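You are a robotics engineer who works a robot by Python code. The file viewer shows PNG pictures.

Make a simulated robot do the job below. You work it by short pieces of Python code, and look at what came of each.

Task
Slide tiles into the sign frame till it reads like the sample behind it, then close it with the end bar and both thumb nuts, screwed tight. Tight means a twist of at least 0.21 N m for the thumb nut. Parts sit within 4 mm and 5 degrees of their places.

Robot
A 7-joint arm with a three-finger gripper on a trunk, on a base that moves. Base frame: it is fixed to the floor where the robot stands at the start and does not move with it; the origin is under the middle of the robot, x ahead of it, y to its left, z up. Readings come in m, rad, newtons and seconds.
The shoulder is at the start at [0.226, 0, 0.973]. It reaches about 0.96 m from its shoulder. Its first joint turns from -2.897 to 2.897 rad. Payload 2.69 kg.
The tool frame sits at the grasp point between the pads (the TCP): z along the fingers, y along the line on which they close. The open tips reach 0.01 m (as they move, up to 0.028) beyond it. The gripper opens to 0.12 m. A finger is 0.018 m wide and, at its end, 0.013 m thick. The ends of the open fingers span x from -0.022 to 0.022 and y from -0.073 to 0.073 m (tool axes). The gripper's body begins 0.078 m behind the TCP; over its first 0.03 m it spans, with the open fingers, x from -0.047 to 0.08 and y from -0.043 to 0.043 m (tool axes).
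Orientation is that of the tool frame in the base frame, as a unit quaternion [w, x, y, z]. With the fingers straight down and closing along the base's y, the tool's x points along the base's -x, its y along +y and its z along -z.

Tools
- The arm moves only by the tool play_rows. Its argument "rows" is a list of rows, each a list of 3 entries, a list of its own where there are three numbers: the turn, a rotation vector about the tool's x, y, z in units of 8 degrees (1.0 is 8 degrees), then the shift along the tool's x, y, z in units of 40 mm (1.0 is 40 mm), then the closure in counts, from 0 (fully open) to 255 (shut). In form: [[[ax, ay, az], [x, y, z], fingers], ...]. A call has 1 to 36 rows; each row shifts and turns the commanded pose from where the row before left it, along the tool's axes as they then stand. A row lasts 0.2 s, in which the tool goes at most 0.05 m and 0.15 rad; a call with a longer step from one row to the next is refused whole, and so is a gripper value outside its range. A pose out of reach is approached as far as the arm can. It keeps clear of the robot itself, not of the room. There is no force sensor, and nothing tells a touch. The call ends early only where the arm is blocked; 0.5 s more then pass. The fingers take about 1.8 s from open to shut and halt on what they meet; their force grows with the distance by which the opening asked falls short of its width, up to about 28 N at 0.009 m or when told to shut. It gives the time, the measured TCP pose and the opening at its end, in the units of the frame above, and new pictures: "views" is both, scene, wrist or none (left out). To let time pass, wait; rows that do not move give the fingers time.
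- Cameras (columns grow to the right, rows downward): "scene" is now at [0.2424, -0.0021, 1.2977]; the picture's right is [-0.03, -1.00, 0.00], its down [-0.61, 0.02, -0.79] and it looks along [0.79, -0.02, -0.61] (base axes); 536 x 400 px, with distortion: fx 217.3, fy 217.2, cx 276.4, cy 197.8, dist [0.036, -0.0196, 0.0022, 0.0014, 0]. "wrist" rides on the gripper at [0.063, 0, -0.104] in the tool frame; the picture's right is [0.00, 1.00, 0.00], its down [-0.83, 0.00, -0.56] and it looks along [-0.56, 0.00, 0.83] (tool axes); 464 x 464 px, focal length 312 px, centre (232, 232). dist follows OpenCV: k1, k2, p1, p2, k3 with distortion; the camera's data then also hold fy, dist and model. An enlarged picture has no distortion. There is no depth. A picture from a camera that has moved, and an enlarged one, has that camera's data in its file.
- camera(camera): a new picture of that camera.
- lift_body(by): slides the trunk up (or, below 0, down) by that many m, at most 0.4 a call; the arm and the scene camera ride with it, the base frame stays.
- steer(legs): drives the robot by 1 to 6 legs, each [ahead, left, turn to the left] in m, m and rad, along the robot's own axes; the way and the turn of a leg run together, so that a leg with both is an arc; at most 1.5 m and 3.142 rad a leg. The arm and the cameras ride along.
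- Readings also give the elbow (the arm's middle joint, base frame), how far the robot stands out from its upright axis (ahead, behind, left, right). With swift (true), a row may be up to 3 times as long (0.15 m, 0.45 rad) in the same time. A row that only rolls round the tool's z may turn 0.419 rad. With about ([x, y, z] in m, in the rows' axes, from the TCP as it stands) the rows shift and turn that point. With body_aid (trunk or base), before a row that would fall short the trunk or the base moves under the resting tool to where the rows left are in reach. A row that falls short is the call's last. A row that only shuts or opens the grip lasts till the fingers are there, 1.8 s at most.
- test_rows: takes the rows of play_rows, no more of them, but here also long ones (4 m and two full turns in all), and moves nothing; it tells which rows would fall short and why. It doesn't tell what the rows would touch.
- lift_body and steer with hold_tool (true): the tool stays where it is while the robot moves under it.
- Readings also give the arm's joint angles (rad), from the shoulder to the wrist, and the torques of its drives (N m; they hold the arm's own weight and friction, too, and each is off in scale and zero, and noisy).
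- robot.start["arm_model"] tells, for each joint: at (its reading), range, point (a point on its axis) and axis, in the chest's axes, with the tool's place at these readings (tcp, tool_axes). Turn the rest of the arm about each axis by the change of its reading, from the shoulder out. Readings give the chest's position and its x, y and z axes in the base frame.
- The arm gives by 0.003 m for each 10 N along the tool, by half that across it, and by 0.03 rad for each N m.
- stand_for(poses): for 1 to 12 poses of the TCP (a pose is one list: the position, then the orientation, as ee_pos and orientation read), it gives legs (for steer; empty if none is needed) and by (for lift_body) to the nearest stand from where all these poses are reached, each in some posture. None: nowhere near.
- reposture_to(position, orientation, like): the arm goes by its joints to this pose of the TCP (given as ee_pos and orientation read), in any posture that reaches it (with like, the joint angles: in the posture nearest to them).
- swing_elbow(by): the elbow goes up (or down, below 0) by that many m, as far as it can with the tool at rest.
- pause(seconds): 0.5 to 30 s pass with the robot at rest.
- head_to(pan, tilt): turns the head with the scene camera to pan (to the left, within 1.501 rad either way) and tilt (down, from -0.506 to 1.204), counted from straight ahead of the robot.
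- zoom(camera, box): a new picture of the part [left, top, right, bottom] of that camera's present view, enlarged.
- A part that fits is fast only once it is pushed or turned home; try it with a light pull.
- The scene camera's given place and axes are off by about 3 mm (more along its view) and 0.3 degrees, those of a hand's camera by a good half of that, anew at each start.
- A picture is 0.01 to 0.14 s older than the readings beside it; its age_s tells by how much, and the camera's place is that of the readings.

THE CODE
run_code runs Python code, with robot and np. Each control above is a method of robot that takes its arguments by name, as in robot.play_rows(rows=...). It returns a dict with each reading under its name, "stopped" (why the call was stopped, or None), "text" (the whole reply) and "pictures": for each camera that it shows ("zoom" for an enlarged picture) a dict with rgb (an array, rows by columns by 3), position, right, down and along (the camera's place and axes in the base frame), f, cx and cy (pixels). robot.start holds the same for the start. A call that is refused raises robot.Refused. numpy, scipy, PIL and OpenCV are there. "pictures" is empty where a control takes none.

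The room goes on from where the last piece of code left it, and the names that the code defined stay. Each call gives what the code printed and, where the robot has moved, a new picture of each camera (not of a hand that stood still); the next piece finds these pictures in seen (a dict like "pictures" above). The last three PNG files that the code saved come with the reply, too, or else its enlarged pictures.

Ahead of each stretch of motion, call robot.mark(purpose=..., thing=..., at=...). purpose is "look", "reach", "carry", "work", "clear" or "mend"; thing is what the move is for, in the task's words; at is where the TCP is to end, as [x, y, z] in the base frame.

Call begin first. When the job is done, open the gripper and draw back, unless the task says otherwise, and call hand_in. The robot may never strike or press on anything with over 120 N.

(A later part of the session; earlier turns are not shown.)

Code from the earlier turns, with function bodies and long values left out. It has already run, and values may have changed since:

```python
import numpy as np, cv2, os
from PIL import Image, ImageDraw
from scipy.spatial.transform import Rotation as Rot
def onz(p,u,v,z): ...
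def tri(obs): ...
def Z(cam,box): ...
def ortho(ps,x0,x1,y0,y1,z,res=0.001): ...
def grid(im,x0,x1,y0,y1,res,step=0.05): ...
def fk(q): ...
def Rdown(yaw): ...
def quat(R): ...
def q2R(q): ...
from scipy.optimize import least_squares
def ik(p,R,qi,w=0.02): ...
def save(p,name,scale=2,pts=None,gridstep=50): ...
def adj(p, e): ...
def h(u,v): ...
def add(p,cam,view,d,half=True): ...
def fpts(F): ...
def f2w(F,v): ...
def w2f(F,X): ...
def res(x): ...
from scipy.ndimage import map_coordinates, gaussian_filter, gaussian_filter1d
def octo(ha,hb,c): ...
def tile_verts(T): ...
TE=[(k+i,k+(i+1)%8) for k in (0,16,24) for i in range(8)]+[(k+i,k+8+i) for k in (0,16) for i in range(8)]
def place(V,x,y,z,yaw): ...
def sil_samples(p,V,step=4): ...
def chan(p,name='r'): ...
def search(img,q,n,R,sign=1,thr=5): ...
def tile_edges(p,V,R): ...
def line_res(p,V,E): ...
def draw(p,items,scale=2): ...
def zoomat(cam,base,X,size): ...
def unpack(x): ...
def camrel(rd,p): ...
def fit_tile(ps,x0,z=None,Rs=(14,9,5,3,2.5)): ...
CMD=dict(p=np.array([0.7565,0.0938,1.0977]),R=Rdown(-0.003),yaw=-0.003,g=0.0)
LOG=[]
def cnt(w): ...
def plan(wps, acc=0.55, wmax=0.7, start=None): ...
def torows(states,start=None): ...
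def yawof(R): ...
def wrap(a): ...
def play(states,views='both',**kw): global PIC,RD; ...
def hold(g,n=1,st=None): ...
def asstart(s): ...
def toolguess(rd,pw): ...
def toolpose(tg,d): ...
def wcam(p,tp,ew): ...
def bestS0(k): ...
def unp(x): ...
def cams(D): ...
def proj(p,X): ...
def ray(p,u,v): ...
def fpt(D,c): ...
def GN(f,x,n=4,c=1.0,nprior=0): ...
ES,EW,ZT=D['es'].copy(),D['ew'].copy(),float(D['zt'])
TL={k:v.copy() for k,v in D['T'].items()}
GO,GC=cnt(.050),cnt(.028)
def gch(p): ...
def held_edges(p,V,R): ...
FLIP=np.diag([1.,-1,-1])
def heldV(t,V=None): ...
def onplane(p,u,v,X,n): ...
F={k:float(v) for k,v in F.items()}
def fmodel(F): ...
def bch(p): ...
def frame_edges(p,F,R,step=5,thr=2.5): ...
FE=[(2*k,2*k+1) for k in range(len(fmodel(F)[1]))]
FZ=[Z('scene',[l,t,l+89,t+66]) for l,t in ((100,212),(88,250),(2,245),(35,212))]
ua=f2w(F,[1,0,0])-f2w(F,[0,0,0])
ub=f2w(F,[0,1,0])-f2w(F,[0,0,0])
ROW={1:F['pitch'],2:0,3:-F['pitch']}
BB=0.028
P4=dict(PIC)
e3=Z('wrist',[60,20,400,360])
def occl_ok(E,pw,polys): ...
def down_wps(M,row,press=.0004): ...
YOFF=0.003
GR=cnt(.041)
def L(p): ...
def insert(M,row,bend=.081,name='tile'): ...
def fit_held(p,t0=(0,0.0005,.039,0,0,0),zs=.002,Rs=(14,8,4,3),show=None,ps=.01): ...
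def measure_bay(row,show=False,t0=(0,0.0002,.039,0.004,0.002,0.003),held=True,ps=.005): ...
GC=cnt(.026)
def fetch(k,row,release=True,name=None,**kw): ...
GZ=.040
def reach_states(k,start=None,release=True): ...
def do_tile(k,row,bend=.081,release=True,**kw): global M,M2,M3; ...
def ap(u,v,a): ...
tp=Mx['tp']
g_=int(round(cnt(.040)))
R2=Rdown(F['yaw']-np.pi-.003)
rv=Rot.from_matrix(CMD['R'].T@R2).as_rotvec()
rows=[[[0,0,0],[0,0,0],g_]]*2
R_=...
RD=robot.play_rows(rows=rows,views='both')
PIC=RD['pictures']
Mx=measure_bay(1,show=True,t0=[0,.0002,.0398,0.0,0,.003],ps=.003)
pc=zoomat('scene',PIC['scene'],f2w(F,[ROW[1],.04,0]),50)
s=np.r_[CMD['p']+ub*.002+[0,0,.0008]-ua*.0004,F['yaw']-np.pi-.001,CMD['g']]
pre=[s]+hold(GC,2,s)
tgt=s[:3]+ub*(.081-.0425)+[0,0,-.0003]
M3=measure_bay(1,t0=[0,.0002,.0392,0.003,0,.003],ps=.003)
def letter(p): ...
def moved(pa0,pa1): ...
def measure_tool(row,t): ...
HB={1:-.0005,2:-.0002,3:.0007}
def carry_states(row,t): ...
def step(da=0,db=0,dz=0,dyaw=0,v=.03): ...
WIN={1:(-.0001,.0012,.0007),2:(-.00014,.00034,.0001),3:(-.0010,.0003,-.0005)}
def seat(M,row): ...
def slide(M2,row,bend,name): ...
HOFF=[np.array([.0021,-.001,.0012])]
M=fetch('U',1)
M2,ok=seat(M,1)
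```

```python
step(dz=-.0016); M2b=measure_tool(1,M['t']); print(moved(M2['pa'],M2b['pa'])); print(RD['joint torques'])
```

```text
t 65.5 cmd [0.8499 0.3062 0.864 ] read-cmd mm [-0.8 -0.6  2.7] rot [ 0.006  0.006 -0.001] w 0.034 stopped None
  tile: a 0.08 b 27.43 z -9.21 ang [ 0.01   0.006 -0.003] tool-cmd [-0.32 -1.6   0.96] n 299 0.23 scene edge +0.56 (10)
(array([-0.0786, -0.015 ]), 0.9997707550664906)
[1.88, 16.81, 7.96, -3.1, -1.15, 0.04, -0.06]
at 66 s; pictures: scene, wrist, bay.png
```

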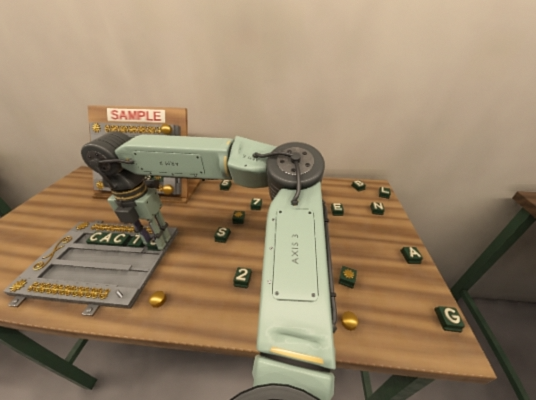

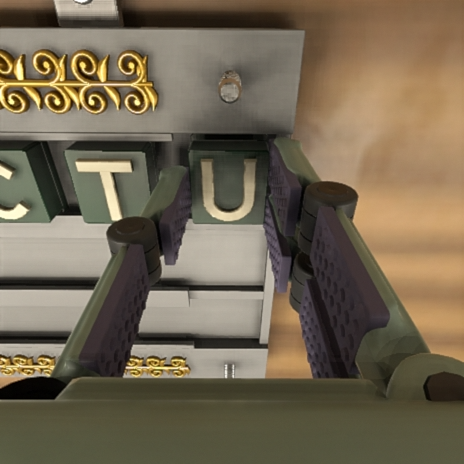

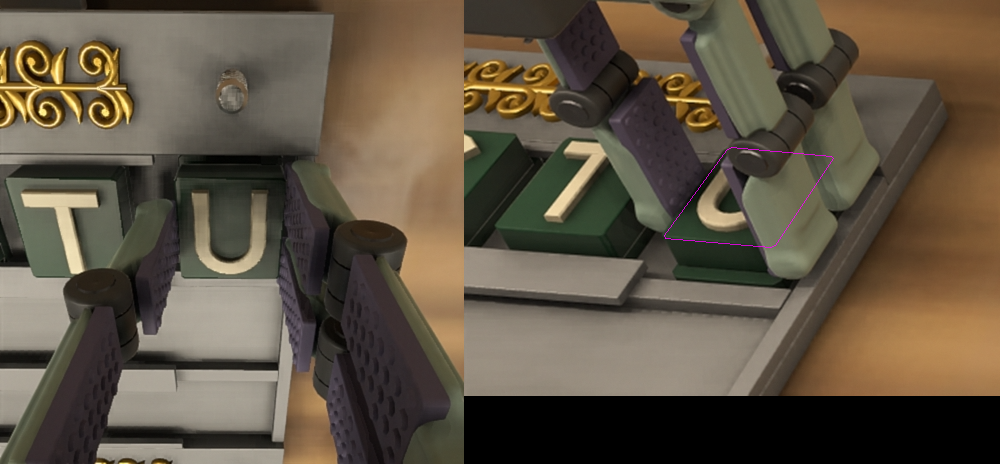

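```python
CMD['R']=Rot.from_rotvec([.003,.002,0]).as_matrix()@CMD['R']
M3,ok=slide(M2b,1,.080,'tile U'); print(ok)
```

```text
t 67.1 cmd [0.857  0.3583 0.864 ] read-cmd mm [-1.1 -3.1  2.8] rot [-0.002  0.006 -0.005] w 0.034 stopped None
  tile: a 0.43 b 78.30 z -8.99 ang [ 0.004  0.002 -0.006] tool-cmd [-0.56 -3.07  1.17] n 380 0.27 scene edge +-0.41 (9)
True
at 67 s; pictures: scene, wrist, bay.png
```

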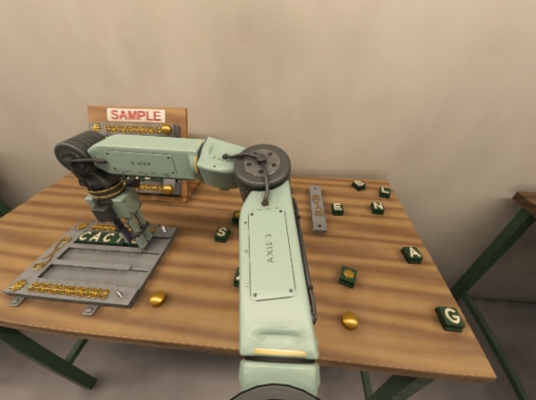

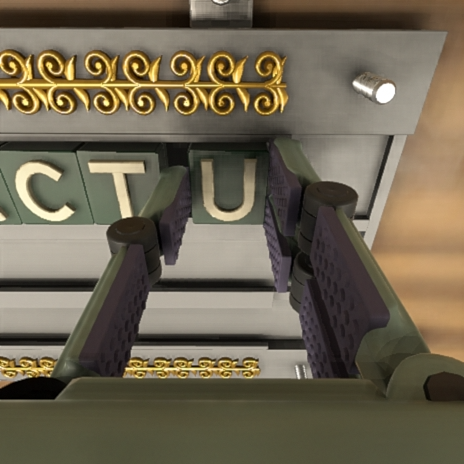

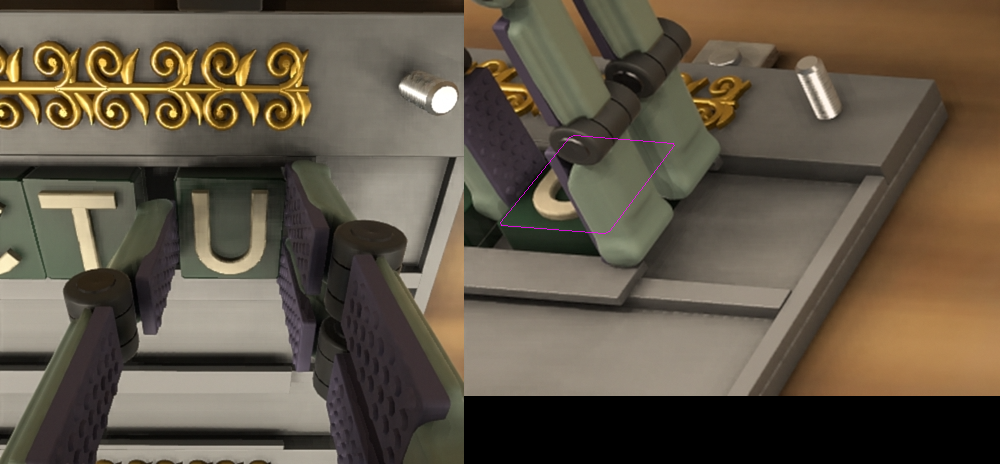

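```python
FL=-.0092
def seat(M,row):
    t=M['t']; M0=M=measure_tool(row,t); sg={1:1,2:0,3:-1}[row]; last=None
    for it in range(7):
        c=M['c']; a=c[0]-ROW[row]; z=c[2]; lo,hi,aim=WIN[row]
        dyaw=-M['ang'][2]*.8 if abs(M['ang'][2])>.007 else 0; db=(BB-c[1])*.8 if abs(BB-c[1])>.003 else 0
        if sg and z>-.0007:       # still above the tall rail
            if sg*(a-.0001)>.0002: step(da=HB[row]-a,db=db,dz=min(0,.0022-z),dyaw=dyaw)
            else: step(db=db,dz=-.0017-z,dyaw=dyaw,da=sg*max(0,-sg*a-.0004))
        elif lo<=a<=hi and abs(M['ang'][2])<.012 and z<.0006: break
        else:
            e=aim-a
            if sg and sg*e>0: e+=sg*.0003
            elif last is not None and np.sign(e)==np.sign(last[0]) and abs(a-last[1])<.3*abs(last[0]): e+=np.sign(e)*.0002
            step(da=e,db=db,dz=.0012 if z<-.0040 else min(0,-.0018-z) if z>-.0008 else 0,dyaw=dyaw); last=(e,a)
        M=measure_tool(row,t)
    else: return M,False
    step(dz=min(FL-z-.0005,F['z']+FL+t[2]-.0012-CMD['p'][2]),v=.035); M2=measure_tool(row,t); mv,cc=moved(M0['pa'],M2['pa']); print('  moved in grip px',mv.round(2),round(cc,3))
    ok=M2['c'][2]<FL+.0007 and np.abs(mv).max()<1.5 and M2['c'][2]+M2['dzs']<-.0079 and np.abs(M2['ang'][:2]).max()<.016
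    return M2,ok
OFF=np.array([.0008,-.0012,.0012])
M=fetch('S',1); M2,ok=seat(M,1); print(ok)
```

```text
t 67.7 cmd [0.857  0.3583 0.8652] read-cmd mm [ 0.3 -1.9  0.6] rot [-0.002 -0.002 -0.003] w 0.0405 stopped None
t 70.8 cmd [0.8803 0.1366 0.858 ] read-cmd mm [-0.8 -1.5  2.1] rot [ 0.002 -0.004 -0.001] w 0.034 stopped None
in hand [0.0004 0.0002 0.0401 0.0033 0.0016 0.0013] 192 0.27
t 72.8 cmd [0.8483 0.3067 0.8776] read-cmd mm [ 0.  -2.2  1.1] rot [ 0.002 -0.     0.001] w 0.034 stopped None
tile vs bay mm: a -0.46 b 27.77 z 1.98 ang [ 0.005 -0.003  0.001] in hand [ 0.43  0.15 40.  ] [0.005 0.001 0.002] tool-cmd(abz) [ 1.44 -1.31 -0.41] [-0.001 -0.002  0.005] (251, 0.37) (307, 0.29) (336, 0.23) (45, 0.66)
  tile: a -0.76 b 27.59 z 1.21 ang [ 0.006  0.001 -0.   ] tool-cmd [ 1.3  -1.56 -1.18] n 311 0.29 scene edge +0.62 (10)
t 73.3 cmd [0.8486 0.3067 0.8747] read-cmd mm [ 1.7 -1.9  0.8] rot [ 0.002  0.002 -0.001] w 0.034 stopped None
  tile: a -0.83 b 27.31 z -0.59 ang [ 0.007  0.001 -0.   ] tool-cmd [ 0.89 -1.87 -0.06] n 292 0.23 scene edge +-0.09 (9)
t 73.6 cmd [0.8491 0.3066 0.8736] read-cmd mm [ 1.2 -1.7  2. ] rot [ 0.002  0.002 -0.001] w 0.034 stopped None
  tile: a 0.18 b 27.52 z -1.02 ang [ 0.007 -0.    -0.   ] tool-cmd [ 1.41 -1.65  0.62] n 299 0.28 scene edge +-0.59 (8)
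t 74.3 cmd [0.8491 0.3066 0.8648] read-cmd mm [ 0.9 -1.3  3.1] rot [ 0.004 -0.    -0.001] w 0.034 stopped None
  tile: a 0.26 b 27.67 z -9.04 ang [ 0.008 -0.001  0.   ] tool-cmd [ 1.48 -1.54  1.36] n 297 0.28 scene edge +-0.73 (8)
  moved in grip px [ 0.23 -0.08] 0.999
True
at 74 s; pictures: scene, wrist, bay.png
```

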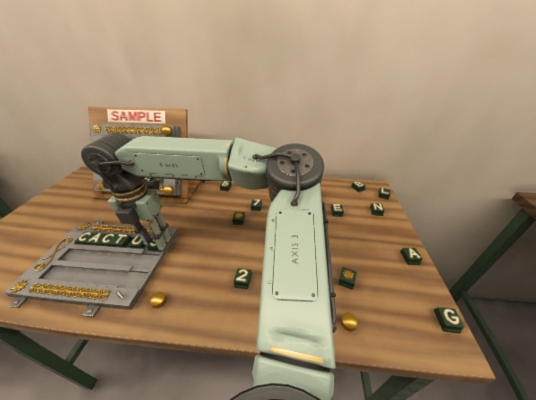

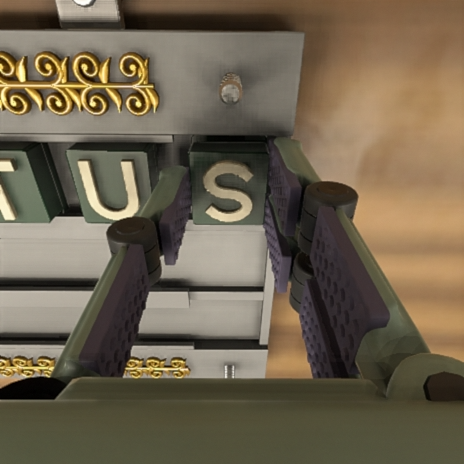

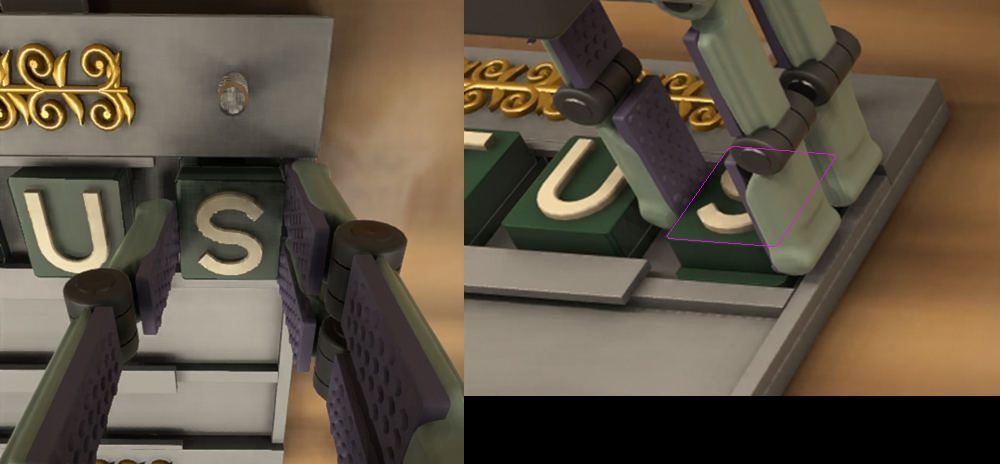

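```python
def push_home(row,M3):
    offa=(w2f(F,M3['tp'][0])-w2f(F,CMD['p']))[0]; zt=.0285+.0015-.0008; right=M3['c'][1]-.017
    P=lambda b,z:f2w(F,[ROW[row]-offa,b,z])
    s0=np.r_[CMD['p']+[0,0,.0012],CMD['yaw'],GR]; b0=w2f(F,CMD['p'])[1]; b1=right-.005-.0335+.0005
    S=hold(GR,1,s0)+plan([dict(p=P(b0,zt+.017),r=.005,v=.1),dict(p=P(b1,zt+.017),r=.005,v=.14),dict(p=P(b1,zt),v=.08)],start=asstart(s0))
    robot.mark(purpose='reach',thing='last tile of the row',at=L(S[-1][:3])); play(S,views='none')
    tgt=P(.0492-.0335+.0028,zt)
    robot.mark(purpose='work',thing='row of tiles',at=L(tgt)); play(plan([dict(p=tgt,v=.03)]))
    return measure_tool(row,M3['t'])
M3,ok=slide(M2,1,.047,'tile S'); print(ok)
if ok:
    M4=push_home(1,M3)
    save(zoomat('scene',PIC['scene'],f2w(F,[ROW[1],.14,0]),100),'row.png',gridstep=0)
```

```text
t 75.2 cmd [0.8518 0.3258 0.8648] read-cmd mm [ 0.7 -1.1  2. ] rot [ 0.002 -0.    -0.001] w 0.034 stopped None
  tile: a 0.60 b 44.54 z -8.90 ang [ 0.004 -0.002 -0.   ] tool-cmd [ 1.53 -3.86  1.5 ] n 327 0.27 scene edge +-0.87 (9)
True
t 76.8 cmd [0.8441 0.2672 0.8644] read-cmd mm [ 1.3 -1.4  2. ] rot [ 0.004 -0.    -0.001] w 0.0405 stopped None
t 78.3 cmd [0.8478 0.2959 0.8644] read-cmd mm [-0.  -0.8  1.7] rot [ 0.002 -0.    -0.001] w 0.0405 stopped None
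  tile: a 0.44 b 16.28 z -11.17 ang [ 0.006 -0.001 -0.   ] tool-cmd [ 1.54 -2.1  -0.37] n 274 0.19 scene edge +nan (0)
at 78 s; pictures: scene, wrist, bay.png, row.png
```

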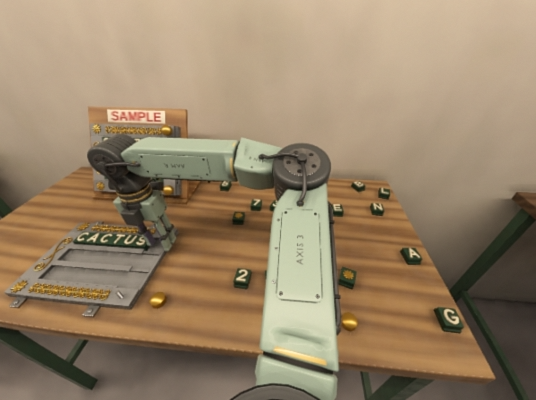

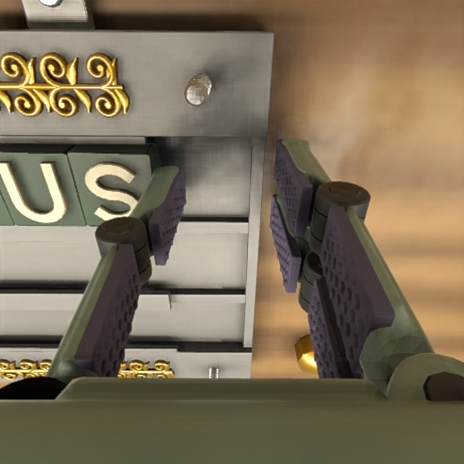

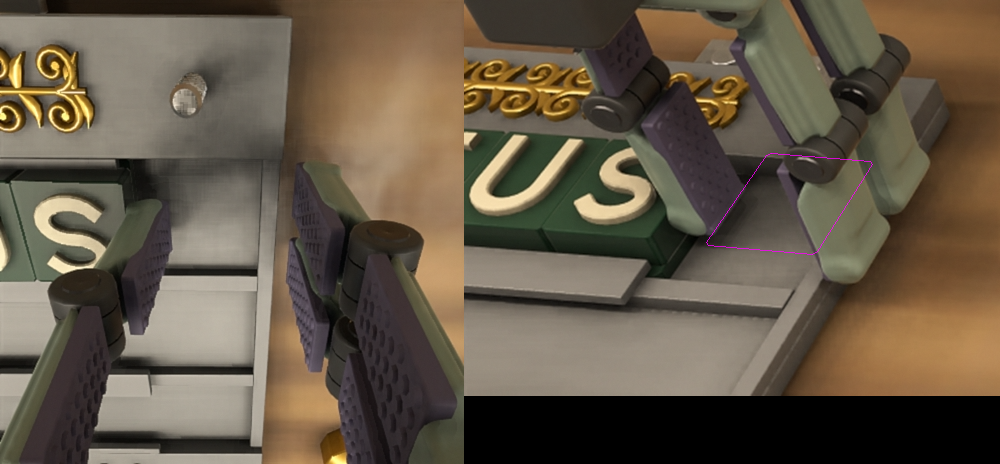

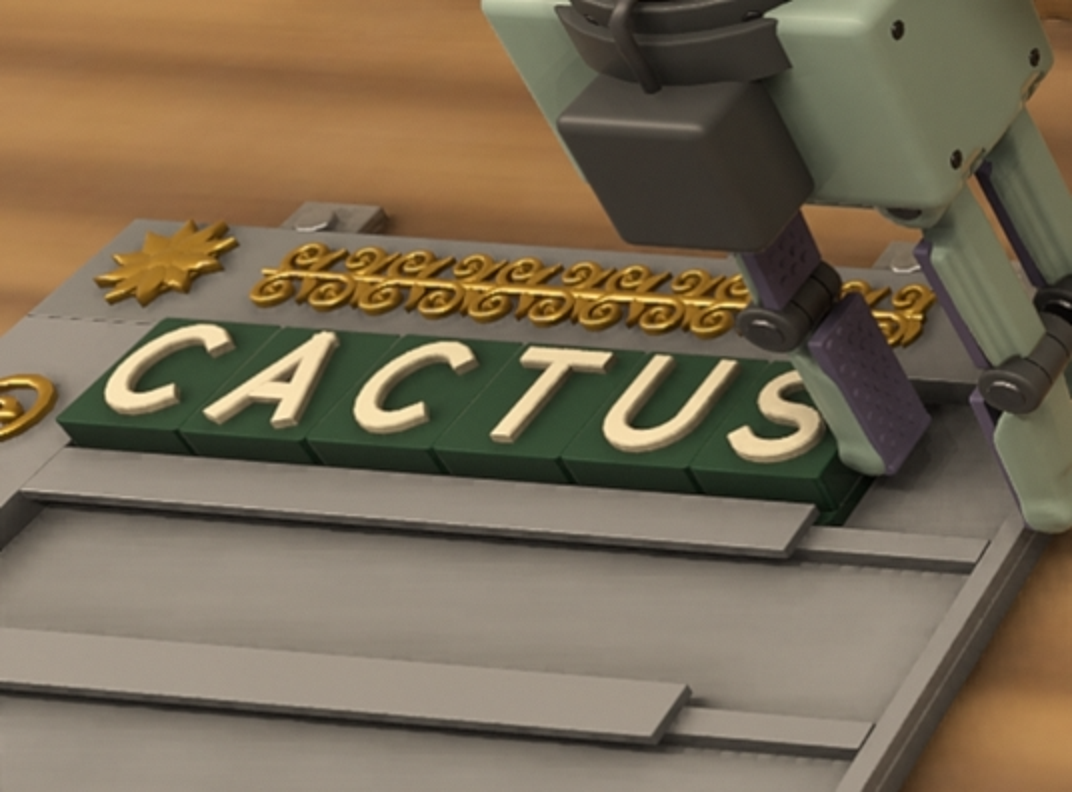

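```python
pr=adj(zoomat('scene',PIC['scene'],f2w(F,[ROW[1],.14,0]),100),ES)
print(w2f(F,onz(pr,*h(58,421),F['z']+.0092)),w2f(F,onz(pr,*h(822,474),F['z']+.0092)))
def reach_states(k,start=None,release=True):
    st=start or CMD; x,y,a=TL[k]; g=np.array([x,y,ZT+GZ])-OFF; zc=.898; yaw=a-np.pi-YOFF
    s0=np.r_[st['p']+[0,0,.0012*release],st['yaw'],GR if release else st['g']]; pre=hold(GR,1,s0) if release else []
    up=np.r_[st['p'][:2],zc]-(0 if release else ub*.02)
    S=plan([dict(p=up,r=.022,v=.18),dict(p=np.r_[g[:2],zc],yaw=yaw,g=GO,r=.022),dict(p=g,v=.10)],start=asstart(s0))
    return pre,S+hold(GO,1,S[-1])+hold(GC,2,S[-1])
HOFF=[np.array([.0014,-.0013,.0002])]
M=fetch('G',2,release=False)
if M: M2,ok=seat(M,2); print(ok)
```

```text
[0.0336 0.2499 0.0092] [0.0351 0.0485 0.0092]
t 83.4 cmd [ 0.6369 -0.3599  0.858 ] read-cmd mm [-0.9 -1.9  1.1] rot [ 0.     0.004 -0.005] w 0.034 stopped None
in hand [0.0025 0.0002 0.0393 0.0039 0.0024 0.0016] 201 0.28
t 87.6 cmd [0.7949 0.3137 0.8735] read-cmd mm [-0.2 -1.8  3. ] rot [-0.002 -0.002  0.001] w 0.034 stopped None
tile vs bay mm: a -1.19 b 28.17 z 0.72 ang [ 0.003 -0.009 -0.002] in hand [ 2.36  0.13 39.56] [0.006 0.001 0.003] tool-cmd(abz) [ 0.26 -0.9   1.97] [-0.004 -0.008  0.002] (237, 0.32) (286, 0.26) (394, 0.19) (38, 0.59)
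  tile: a -1.37 b 28.02 z 0.16 ang [ 0.004 -0.006 -0.002] tool-cmd [ 0.2  -1.09  1.42] n 280 0.22 scene edge +0.31 (12)
t 88.3 cmd [0.7964 0.3135 0.8715] read-cmd mm [ 1.1 -1.   2.9] rot [-0.002 -0.002  0.001] w 0.034 stopped None
  tile: a 0.65 b 27.88 z -1.77 ang [ 0.004 -0.007 -0.002] tool-cmd [ 0.72 -1.24  1.45] n 272 0.22 scene edge +0.10 (11)
t 88.5 cmd [0.7958 0.3135 0.8715] read-cmd mm [ 1.8 -1.   2.8] rot [-0.002 -0.002  0.001] w 0.034 stopped None
  tile: a 1.13 b 27.96 z -2.38 ang [ 0.004 -0.008 -0.002] tool-cmd [ 1.73 -1.16  0.84] n 273 0.21 scene edge +0.04 (11)
t 88.9 cmd [0.7948 0.3137 0.8715] read-cmd mm [1.  0.  2.5] rot [-0.002 -0.002  0.001] w 0.034 stopped None
  tile: a 0.75 b 27.90 z -2.41 ang [ 0.005 -0.008 -0.002] tool-cmd [ 2.38 -1.22  0.81] n 273 0.24 scene edge +0.03 (11)
t 89.4 cmd [0.7942 0.3138 0.8715] read-cmd mm [ 1.8 -2.   1.2] rot [-0.002 -0.002  0.001] w 0.034 stopped None
  tile: a -0.12 b 27.82 z -2.59 ang [ 0.004 -0.008 -0.002] tool-cmd [ 2.15 -1.3   0.63] n 274 0.22 scene edge +-0.17 (11)
t 90.3 cmd [0.7942 0.3138 0.8644] read-cmd mm [ 2.1 -1.9  6.7] rot [-0.    -0.002 -0.001] w 0.034 stopped None
  tile: a -0.08 b 27.87 z -5.11 ang [ 0.006 -0.007 -0.003] tool-cmd [ 2.23 -1.31  5.27] n 270 0.24 scene edge +1.88 (14)
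  moved in grip px [-4.38  1.98] 0.98
False
at 90 s; pictures: scene, wrist, bay.png
```

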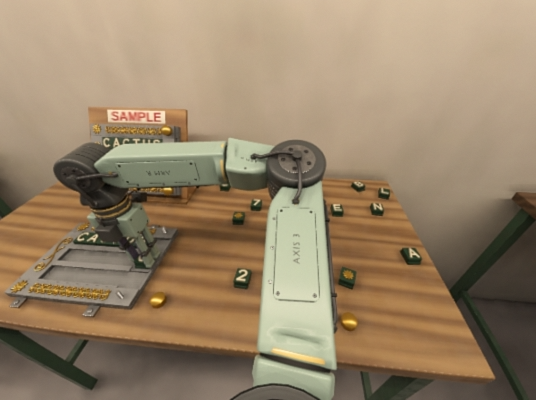

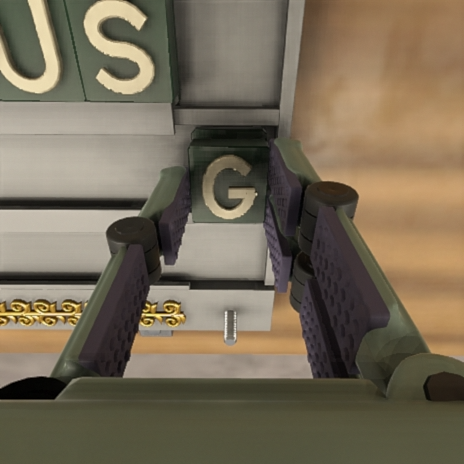

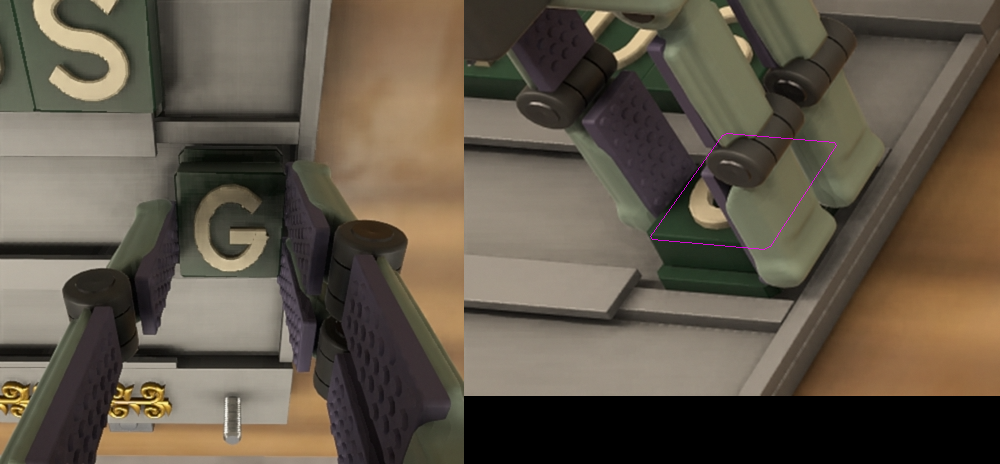

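```python
u1=Z('wrist',[170,100,290,220]); u2=zoomat('scene',PIC['scene'],f2w(F,[ROW[2]-.02,.03,0]),36)
save(u1,'u1.png'); save(u2,'u2.png')
Mx=measure_bay(2,t0=[.001,.0002,.039,.005,-.06,.003],ps=.05); print((Mx['V'][24:]*1e3).round(2).tolist())
print(RD['joint torques'])
```

```text
tile vs bay mm: a 0.75 b 27.63 z -3.35 ang [ 0.006 -0.016 -0.008] in hand [ 3.31  0.31 37.53] [0.005 0.011 0.008] tool-cmd(abz) [ 2.18 -1.4   5.01] [ 0.    -0.004  0.002] (240, 0.65) (267, 0.24) (381, 0.2) (21, 0.93)
[[22.87, 42.45, -2.92], [20.89, 44.47, -2.94], [-19.1, 44.8, -3.56], [-21.12, 42.81, -3.61], [-21.36, 12.82, -3.78], [-19.38, 10.8, -3.76], [20.61, 10.47, -3.14], [22.63, 12.45, -3.1]]
[-0.42, 12.0, 5.95, 0.17, 0.43, -0.46, -0.07]
at 90 s; pictures: u1.png, u2.png, bay.png
```

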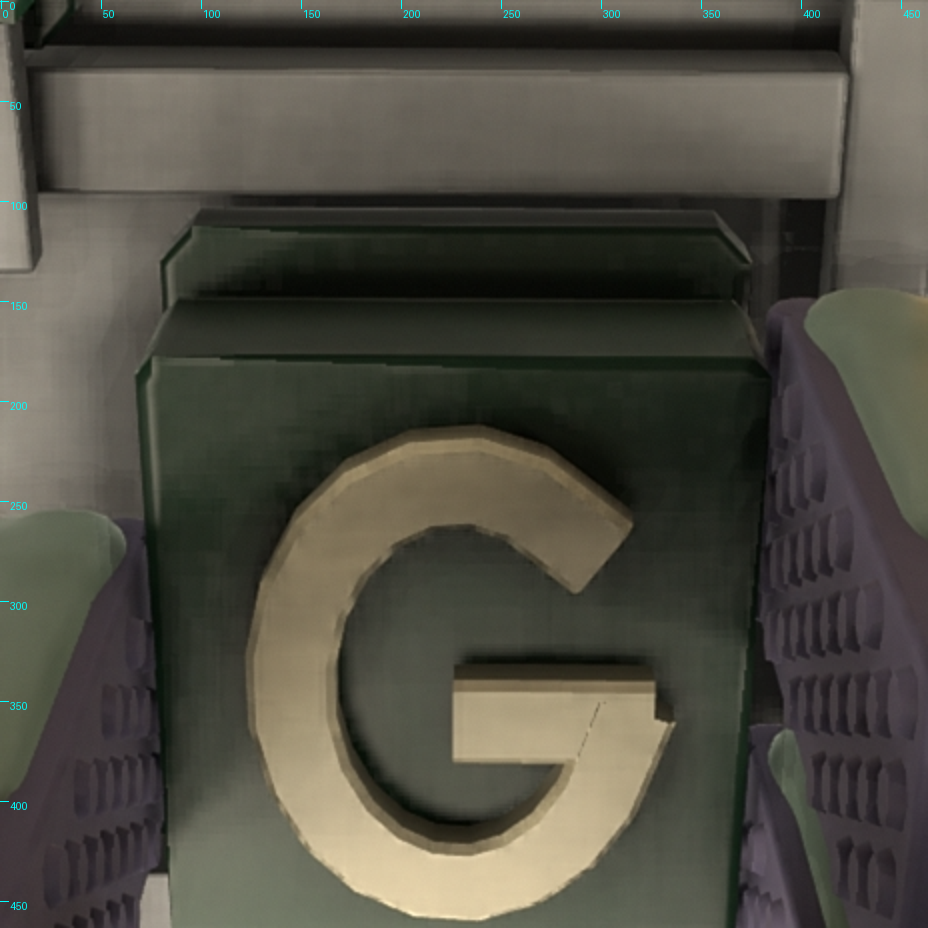

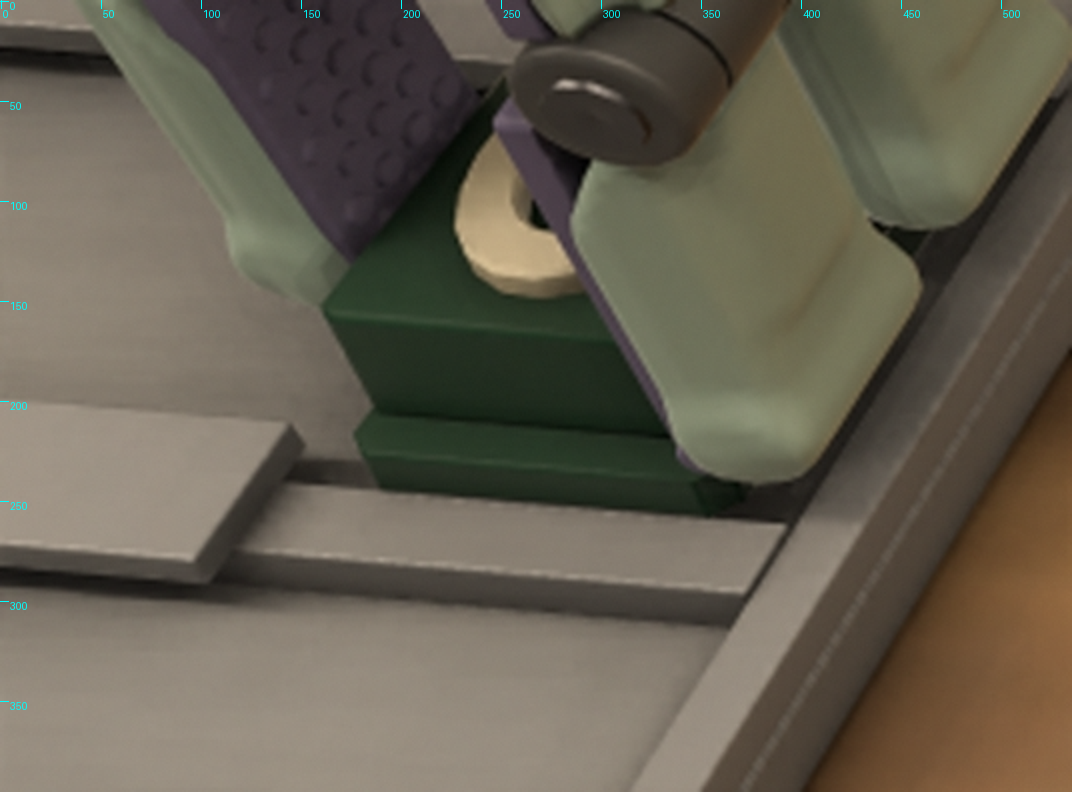

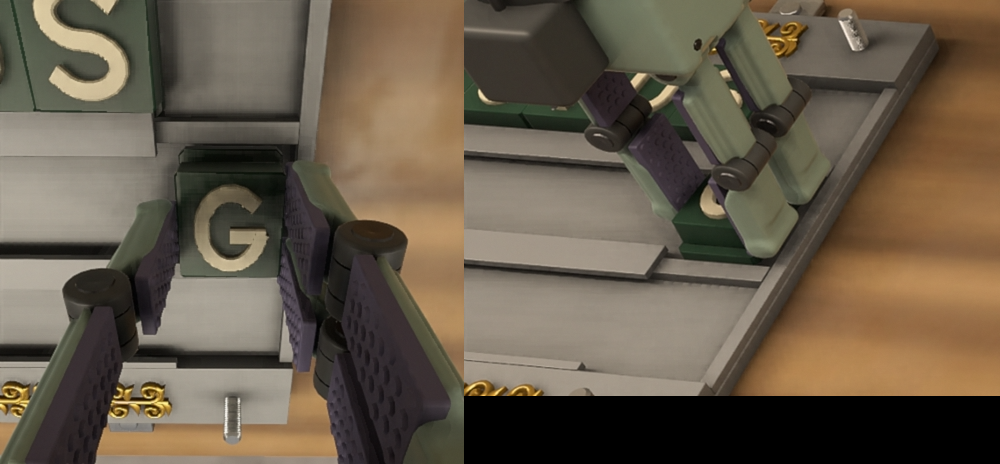

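```python
tpx=Mx['tp']; qw=wcam(u1,tpx,EW); qs=adj(u2,ES+np.r_[0,0,0,Mx['x'][12:14],0])
def line2(q,u,v):
    o,d=ray(q,*h(u,v)); o=w2f(F,o); d=np.array([d@ua,d@ub,d[2]]); return o[[0,2]],d[[0,2]]/np.linalg.norm(d[[0,2]])
def at_z(q,u,v,z):
    o,d=line2(q,u,v); return (o+d*(z-o[1])/d[1])[0]*1e3
print('far rib edges',at_z(qw,450,196,-.0041),at_z(qw,450,69,-.0041),'near rib edges',at_z(qs,550,502,-.0041),at_z(qs,550,575,-.0041))
Ls=[(qw,450,209,(22,0)),(qw,450,231,(22,5)),(qw,450,298,(18,5)),(qw,450,362,(18,18)),(qs,480,326,(-18,18)),(qs,520,424,(-18,5)),(qs,530,464,(-22,5)),(qs,550,501,(-22,0))]
def f(x):
    c,s_=np.cos(x[2]),np.sin(x[2]); o_=[]
    for q,u,v,(a,z) in Ls:
        P=np.array([x[0]+c*a+s_*z,x[1]-s_*a+c*z])*1e-3; o,d=line2(q,u,v); o_.append(((P-o)[0]*d[1]-(P-o)[1]*d[0])*1e3)
    return np.array(o_)
s=least_squares(f,[0,-4,0]); print(s.x,s.fun.round(2)); a_,z_,p_=s.x
print('near bottom',a_-22*np.cos(p_),z_+22*np.sin(p_),'far bottom',a_+22*np.cos(p_),z_-22*np.sin(p_))
```

```text
far rib edges 22.417055927499955 29.404519340398235 near rib edges -22.060764308909853 -28.946212431040507
[-0.6532 -4.2616  0.0523] [ 0.01 -0.13  0.11  0.01 -0.   -0.06  0.03  0.04]
near bottom -22.6231753762771 -3.1124844935768534 far bottom 21.31676427456134 -5.410680194703208
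at 90 s; pictures: none, as the robot has not moved
```

```python
wz=[Z('wrist',[60,20,400,360]),Z('wrist',[130,0,330,200])]; sz=[zoomat('scene',PIC['scene'],f2w(F,[aa,.035,0]),89) for aa in (-.05,.04)]
for p in wz+sz+[e3]: bch(p)
tgA=toolguess(RD,PIC['wrist']); rdB=[l[1] for l in LOG if abs(l[1]['time']-13.4)<.06][0]; tgB=toolguess(rdB,P4['wrist'])
keys=['H','pitch','chan','open','lipend','wall','ribz','wallz','W','left','x','y','yaw']
F['ribz']=-.0032
x=np.r_[[F[k] for k in keys],np.zeros(14)]; nk=len(keys)
def UU(x):
    G=dict(F,**dict(zip(keys,x))); ps=[wcam(p,toolpose(tgA,x[nk:nk+6]),EW) for p in wz]+[wcam(e3,toolpose(tgB,x[nk+6:nk+12]),EW)]+[adj(p,ES+np.r_[0,0,0,x[-2:],0]) for p in sz]+[adj(p,ES) for p in FZ]
    return G,ps
for R_ in (8,5,3,2.5):
    G,ps=UU(x); Es=[frame_edges(p,G,R_) for p in ps]
    def f(x):
        G,ps=UU(x); V=f2w(G,fmodel(G)[0]); return np.concatenate([line_res(p,V,E) for p,E in zip(ps,Es)]+[x[nk:]/np.r_[[.001]*3,[.002]*3,[.001]*3,[.002]*5]])
    x,rr,sd=GN(f,x,2,c=.5,nprior=14)
print({k:(round(v*1e3,2),round(s_*1e3,2)) for k,v,s_ in zip(keys,x,sd)},x[nk:],np.median(np.abs(rr)))
G,ps=UU(x); V=f2w(G,fmodel(G)[0])
for p,E in zip(ps[:5],Es):
    r_=line_res(p,V,E); print([(int(k/2),round(float(np.median(r_[E[:,0]==k])),1)) for k in np.unique(E[:,0]) if (E[:,0]==k).sum()>4])
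draw(ps[0],[(V,FE,Es[0])]).save('f0.png')
```

```text
{'H': (np.float64(112.1), np.float64(0.03)), 'pitch': (np.float64(52.12), np.float64(0.02)), 'chan': (np.float64(45.39), np.float64(0.04)), 'open': (np.float64(38.35), np.float64(0.03)), 'lipend': (np.float64(52.04), np.float64(0.07)), 'wall': (np.float64(5.75), np.float64(0.03)), 'ribz': (np.float64(-3.58), np.float64(0.06)), 'wallz': (np.float64(-4.52), np.float64(0.09)), 'W': (np.float64(300.18), np.float64(0.09)), 'left': (np.float64(252.53), np.float64(0.09)), 'x': (np.float64(795.22), np.float64(0.03)), 'y': (np.float64(284.76), np.float64(0.07)), 'yaw': (np.float64(-129.63), np.float64(0.17))} [ 0.      0.0007 -0.0011 -0.0003 -0.0012  0.0018  0.0006  0.0016 -0.0016 -0.0008 -0.0016 -0.0016  0.0002 -0.    ] 0.17340980905414582
[(4, 1.7), (5, -0.4), (6, 0.0), (8, 0.1), (9, 0.1), (10, 0.1), (11, 0.2), (12, -0.3), (13, 0.1), (14, -0.3), (15, 0.2), (21, 0.1), (23, -0.4), (27, 0.0)]
[(5, -0.8), (6, 0.1), (8, 0.0), (9, 0.1), (21, -0.0), (27, 0.0)]
[(0, 0.4), (1, -0.1), (2, -0.4), (3, -0.2), (4, 0.2), (5, -0.1), (11, -0.3), (12, 0.0), (13, -0.1), (14, 0.1), (15, 0.1), (18, -0.3), (19, 0.1), (21, 0.0), (23, -0.1), (25, -0.2)]
[(4, -0.5), (5, 0.0), (10, -0.1), (11, -0.6), (12, 0.2), (13, -0.1), (14, -0.1), (15, -0.1), (16, 0.0), (18, -0.4), (19, 0.2), (21, 0.1), (23, 0.3), (27, 0.1)]
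[(0, -0.5), (1, -0.2), (2, -0.0), (3, -0.2), (5, 0.2), (14, 0.3), (15, 0.2), (16, 0.4), (18, 0.0), (19, 0.5), (21, -0.2), (23, -0.0), (27, -0.2)]
at 90 s; pictures: f0.png
```

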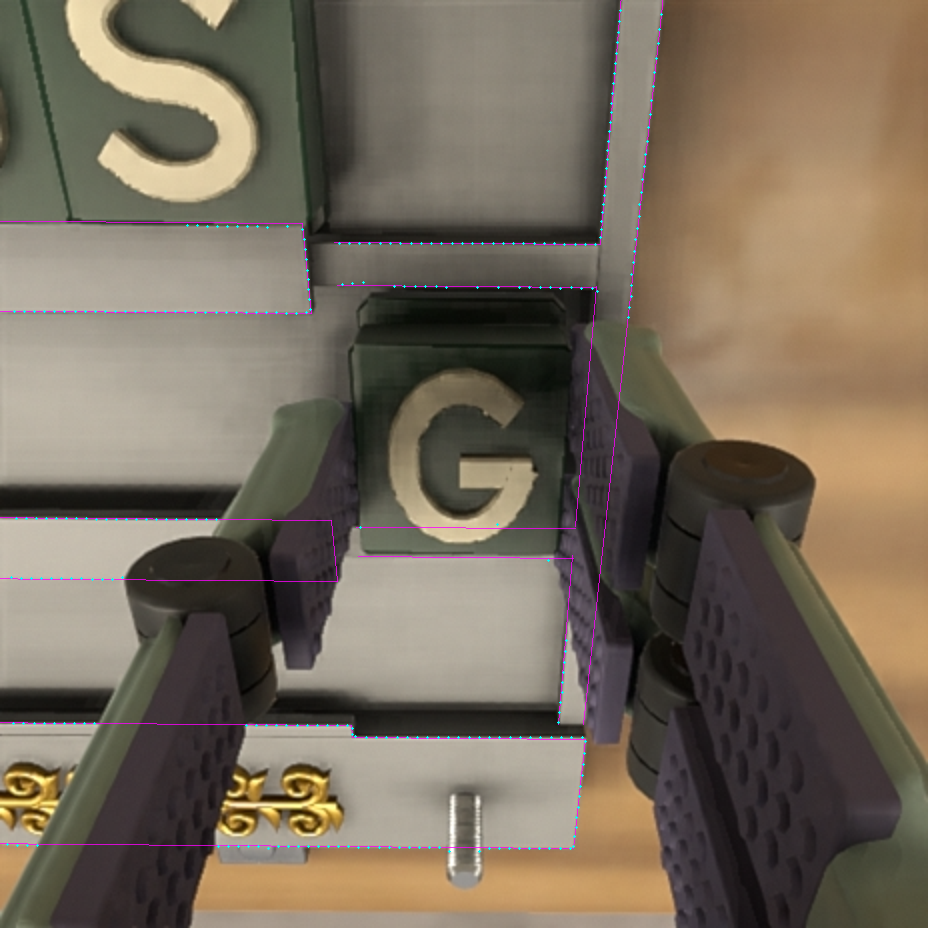

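```python
F.update({k:float(v) for k,v in zip(keys,x)}); ROW={1:F['pitch'],2:0,3:-F['pitch']}; RZ=F['ribz']
ua=f2w(F,[1,0,0])-f2w(F,[0,0,0]); ub=f2w(F,[0,1,0])-f2w(F,[0,0,0])
def prof(p,img,A,B,Rmm,sign,n=25):
    # mean profile across the projected line A-B; gives the pixel of the edge at its middle
    uv=proj(p,np.linspace(A,B,n)); d=uv[-1]-uv[0]; ppm=np.linalg.norm(d)/np.linalg.norm(B-A)/1e3; d/=np.linalg.norm(d); nn=np.array([-d[1],d[0]]); nn*=np.sign(nn[1])
    R=Rmm*ppm; s=np.arange(-R-2,R+2.01,.2); P=uv[:,None]+s[None,:,None]*nn
    v=map_coordinates(img,[P[...,1],P[...,0]],order=1,mode='nearest').mean(0); g=gaussian_filter1d(v,3,order=1)*5*sign
    k=10+np.argmax(g[10:-10])
    if k in (10,len(s)-11): return None,0
    den=g[k-1]-2*g[k]+g[k+1]; return uv.mean(0)+(s[k]+.1*(g[k-1]-g[k+1])/den)*nn,g[k]
def ray2(q,uv):
    o,d=ray(q,*uv); o=w2f(F,o); d=np.array([d@ua,d[2]]); return o[[0,2]],d/np.linalg.norm(d)
def local(row,tp,t,y=np.zeros(2),verbose=False,pw=None,pc=None):
    pw=pw or Z('wrist',[170,100,290,220]); pc=pc or zoomat('scene',PIC['scene'],f2w(F,[ROW[row]-.01,.035,0]),60)
    qw=wcam(pw,tp,EW); qs=adj(pc,ES+np.r_[0,0,0,y,0]); a0=ROW[row]; c=F['chan']/2
    Lw=pw['rgb'].astype(float).mean(2); Ls=pc['rgb'].astype(float).mean(2); Gs=pc['rgb'][...,1].astype(float)
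    def off(q,img,a,z,b0,b1,sign,R=1.0):
        m,g=prof(q,img,f2w(F,[a,b0,z]),f2w(F,[a,b1,z]),R,sign)
        if m is None or g<2: return None
        o,d=ray2(q,m); return (o+d*(z-o[1])/d[1])[0]-a
    dw=off(qw,Lw,a0+c,0 if row==1 else RZ,.016,.040,-1,.8)
    ds=off(qs,Ls,a0-c,0 if row==3 else RZ,.014,.042,1,1.2)
    W=lambda a,b,z:heldV(t,np.array([[a,b,z]]))[0]@tp[1].T+tp[0]
    rays=[]; P=w2f(F,W(.022,0,0))[[0,2]]; o=w2f(F,qw['position'])[[0,2]]; d=(P-o)/np.linalg.norm(P-o)
    rays.append((P,o-[dw or 0,0],d,2.)); sh=np.zeros(3)
    for it,R in enumerate((1.6,.8)):
        rays=rays[:1]
        for (a,z,sg,b0,b1) in ((-.018,.018,-1,.014,-.002),(-.018,.005,1,.013,-.006),(-.022,.005,-1,.013,-.008)):
            A,B=W(a,b0,z),W(a,b1,z); m,g=prof(qs,Gs,A+sh,B+sh,R*(1 if z>.01 else .9),sg)
            if m is None or g<1: continue
            o,d=ray2(qs,m); rays.append((w2f(F,(A+B)/2)[[0,2]],o-[ds or 0,0],d,1.))
        if len(rays)<2: return None
        f=lambda x:np.array([w*((P+x*1e-3-o)[0]*d[1]-(P+x*1e-3-o)[1]*d[0])*1e3 for P,o,d,w in rays])
        s=least_squares(f,[0,0],loss='cauchy',f_scale=.2); sh=(ua*s.x[0]+np.array([0,0,s.x[1]]))*1e-3
    if verbose: print('   local shift',s.x.round(2),'res',s.fun.round(2),'dw,ds',dw and round(dw*1e3,2),ds and round(ds*1e3,2))
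    return s.x*1e-3
def measure_tool(row,t,verbose=True):
    pa=Z('wrist',[142,110,322,290]); pb=Z('wrist',[60,20,400,360]); pc=zoomat('scene',PIC['scene'],f2w(F,[ROW[row]-.01,.035,0]),60)
    for p in (pb,pc): chan(p);bch(p)
    tg=toolguess(RD,PIC['wrist']); x=np.zeros(6); FV=f2w(F,fmodel(F)[0]); Vt=heldV(t)
    for R_ in (9,6,4,3,2.5):
        tp=toolpose(tg,x); qb=wcam(pb,tp,EW); Vw=Vt@tp[1].T+tp[0]
        Eb=occl_ok(frame_edges(qb,F,R_),qb,[cv2.convexHull(proj(qb,Vw).astype(np.float32))])
        x,rr,sd=GN(lambda x:np.r_[line_res(wcam(pb,toolpose(tg,x),EW),FV,Eb),x/np.r_[[.001]*3,[.002]*3]],x,2,c=.6,nprior=6)
    tp=toolpose(tg,x); Vw=Vt@tp[1].T+tp[0]
    c=w2f(F,tp[0]+tp[1]@t[:3]); Rt=tp[1]@Rot.from_rotvec(t[3:]).as_matrix()@FLIP
    ang=Rot.from_matrix(Rot.from_euler('z',-F['yaw']).as_matrix()@Rt).as_rotvec()
    y=np.zeros(2)
    for R_ in (6,3):
        qc=adj(pc,ES+np.r_[0,0,0,y,0]); Ec=frame_edges(qc,F,R_)
        y,_,_=GN(lambda y:np.r_[line_res(adj(pc,ES+np.r_[0,0,0,y,0]),FV,Ec),y/.002],y,2,c=.6,nprior=2)
    qc=adj(pc,ES+np.r_[0,0,0,y,0]); cw=c.copy()
    sh=local(row,tp,t,y,verbose,pc=pc) if c[1]<.034 and c[1]>.02 else None
    if sh is not None and np.abs(sh).max()<.003: c=c+[sh[0],0,sh[1]]
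    print('  tile: a %.2f b %.2f z %.2f (wrist only a %.2f z %.2f)'%((c[0]-ROW[row])*1e3,c[1]*1e3,c[2]*1e3,(cw[0]-ROW[row])*1e3,cw[2]*1e3),'ang',ang.round(3),'tool-cmd',((w2f(F,tp[0])-w2f(F,CMD['p']))*1e3).round(2),'n',len(Eb),round(float(np.median(np.abs(rr))),2))
    d=np.array(draw(qc,[(Vw,TE[:8],None)],1))
    Image.fromarray(np.concatenate([pb['rgb'],np.pad(d,((0,464-d.shape[0]),(0,0),(0,0)))],1)).save('bay.png')
    return dict(c=c,cw=cw,ang=ang,t=t,tp=tp,pa=pa,y=y)
pa=Z('wrist',[142,110,322,290]); tG,n_,e_,_=fit_held(pa,t0=[.0017,.0002,.0385,.004,-.055,.003],ps=.003); print(tG,n_,e_, M['t'])
Mx=measure_tool(2,tG)
```

```text
[ 0.0016  0.0001  0.0393  0.0034 -0.056   0.002 ] 223 0.296487678704235 [0.0024 0.0001 0.0396 0.0058 0.0012 0.0029]
   local shift [0.16 0.53] res [ 0.    0.03  0.03 -0.06] dw,ds -0.02 0.06
  tile: a -0.84 b 27.92 z -4.64 (wrist only a -1.00 z -5.17) ang [ 0.004  0.052 -0.001] tool-cmd [ 2.05 -0.58  4.95] n 271 0.21
at 90 s; pictures: bay.png
```

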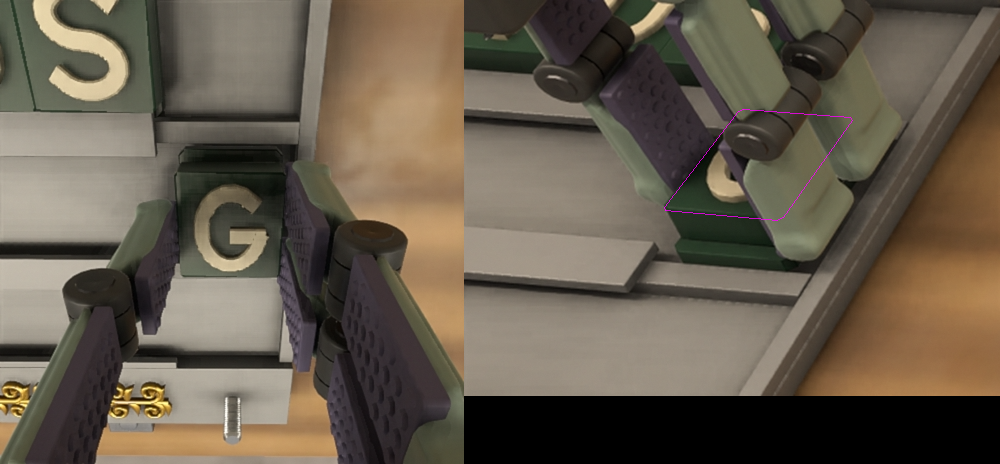

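```python
def step(da=0,db=0,dz=0,dyaw=0,v=.03,dwell=2):
    st=plan([dict(p=CMD['p']+ua*da+ub*db+[0,0,dz],yaw=CMD['yaw']+dyaw,v=v)])
    play(st+hold(st[-1][4],dwell,st[-1]))
robot.mark(purpose='mend',thing='tile G',at=L(CMD['p']))
step(da=.0012,dz=.0052); Mx=measure_tool(2,tG); print(robot.camera(camera='wrist')['time']); Mx=measure_tool(2,tG)
```

```text
t 91.1 cmd [0.7953 0.3136 0.8696] read-cmd mm [ 1.  -1.7  1.9] rot [-0.002 -0.002  0.001] w 0.034 stopped None
   local shift [0.32 0.94] res [ 0.    0.19 -0.03 -0.09] dw,ds -0.07 0.03
  tile: a -0.58 b 27.91 z -4.21 (wrist only a -0.90 z -5.15) ang [ 0.002  0.051 -0.   ] tool-cmd [ 0.93 -0.5  -0.23] n 274 0.21
Traceback (most recent call last):
  File "code52", line 6, in <module>
    step(da=.0012,dz=.0052); Mx=measure_tool(2,tG); print(robot.camera(camera='wrist')['time']); Mx=measure_tool(2,tG)
                                                          ~~~~~~~~~~~~~~~~~~~~~~~~~~~~^^^^^^^^
KeyError: 'time'
at 91 s; pictures: scene, wrist, bay.png
```

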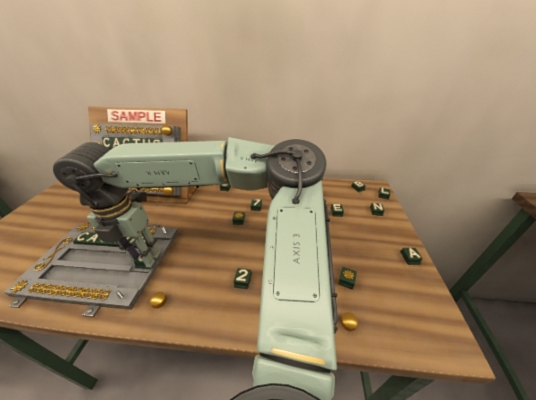

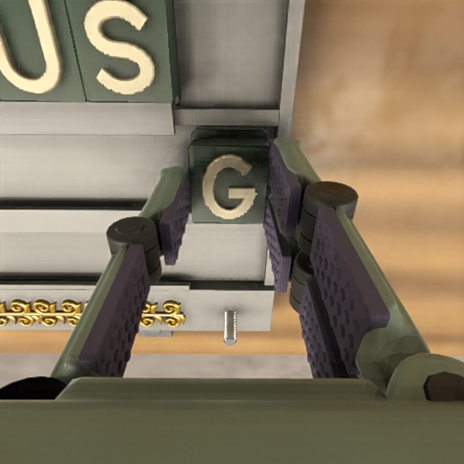

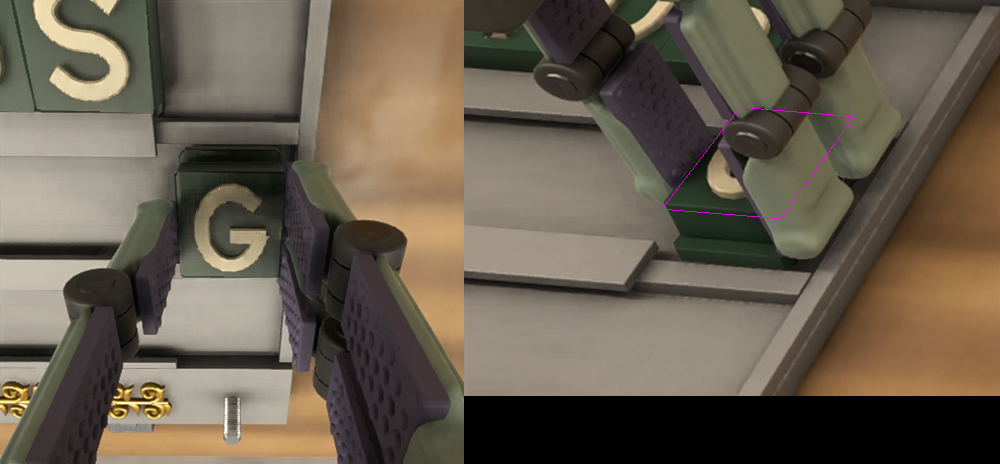

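```python
step(da=.0011,dz=.0016)
pa=Z('wrist',[142,110,322,290]); print(moved(M['pa'] if 'pa' in M else M2['pa'],pa))
u1=Z('wrist',[170,100,290,220]); u2=zoomat('scene',PIC['scene'],f2w(F,[ROW[2]-.02,.03,0]),36)
tG,n_,e_,_=fit_held(pa,t0=[.0012,.0002,.039,.004,-.075,.003],ps=.003); print(tG,n_,e_)
Mx=measure_tool(2,tG); save(u1,'u1.png'); save(u2,'u2.png')
```

```text
t 91.8 cmd [0.7964 0.3135 0.8712] read-cmd mm [ 1.2 -0.8 -0.4] rot [-0.002 -0.002  0.001] w 0.034 stopped None
(array([-1.6463,  0.4407]), 0.9932042706477738)
[ 0.0017  0.0002  0.0386  0.0043 -0.0748  0.0012] 256 0.19764833666673964
   local shift [-0.03  0.09] res [ 0.    0.05  0.03 -0.09] dw,ds 0.05 0.09
  tile: a 0.29 b 27.99 z -3.58 (wrist only a 0.32 z -3.67) ang [0.003 0.07  0.   ] tool-cmd [ 0.94 -0.4  -1.01] n 270 0.18
at 92 s; pictures: scene, wrist, bay.png, u1.png, u2.png
```

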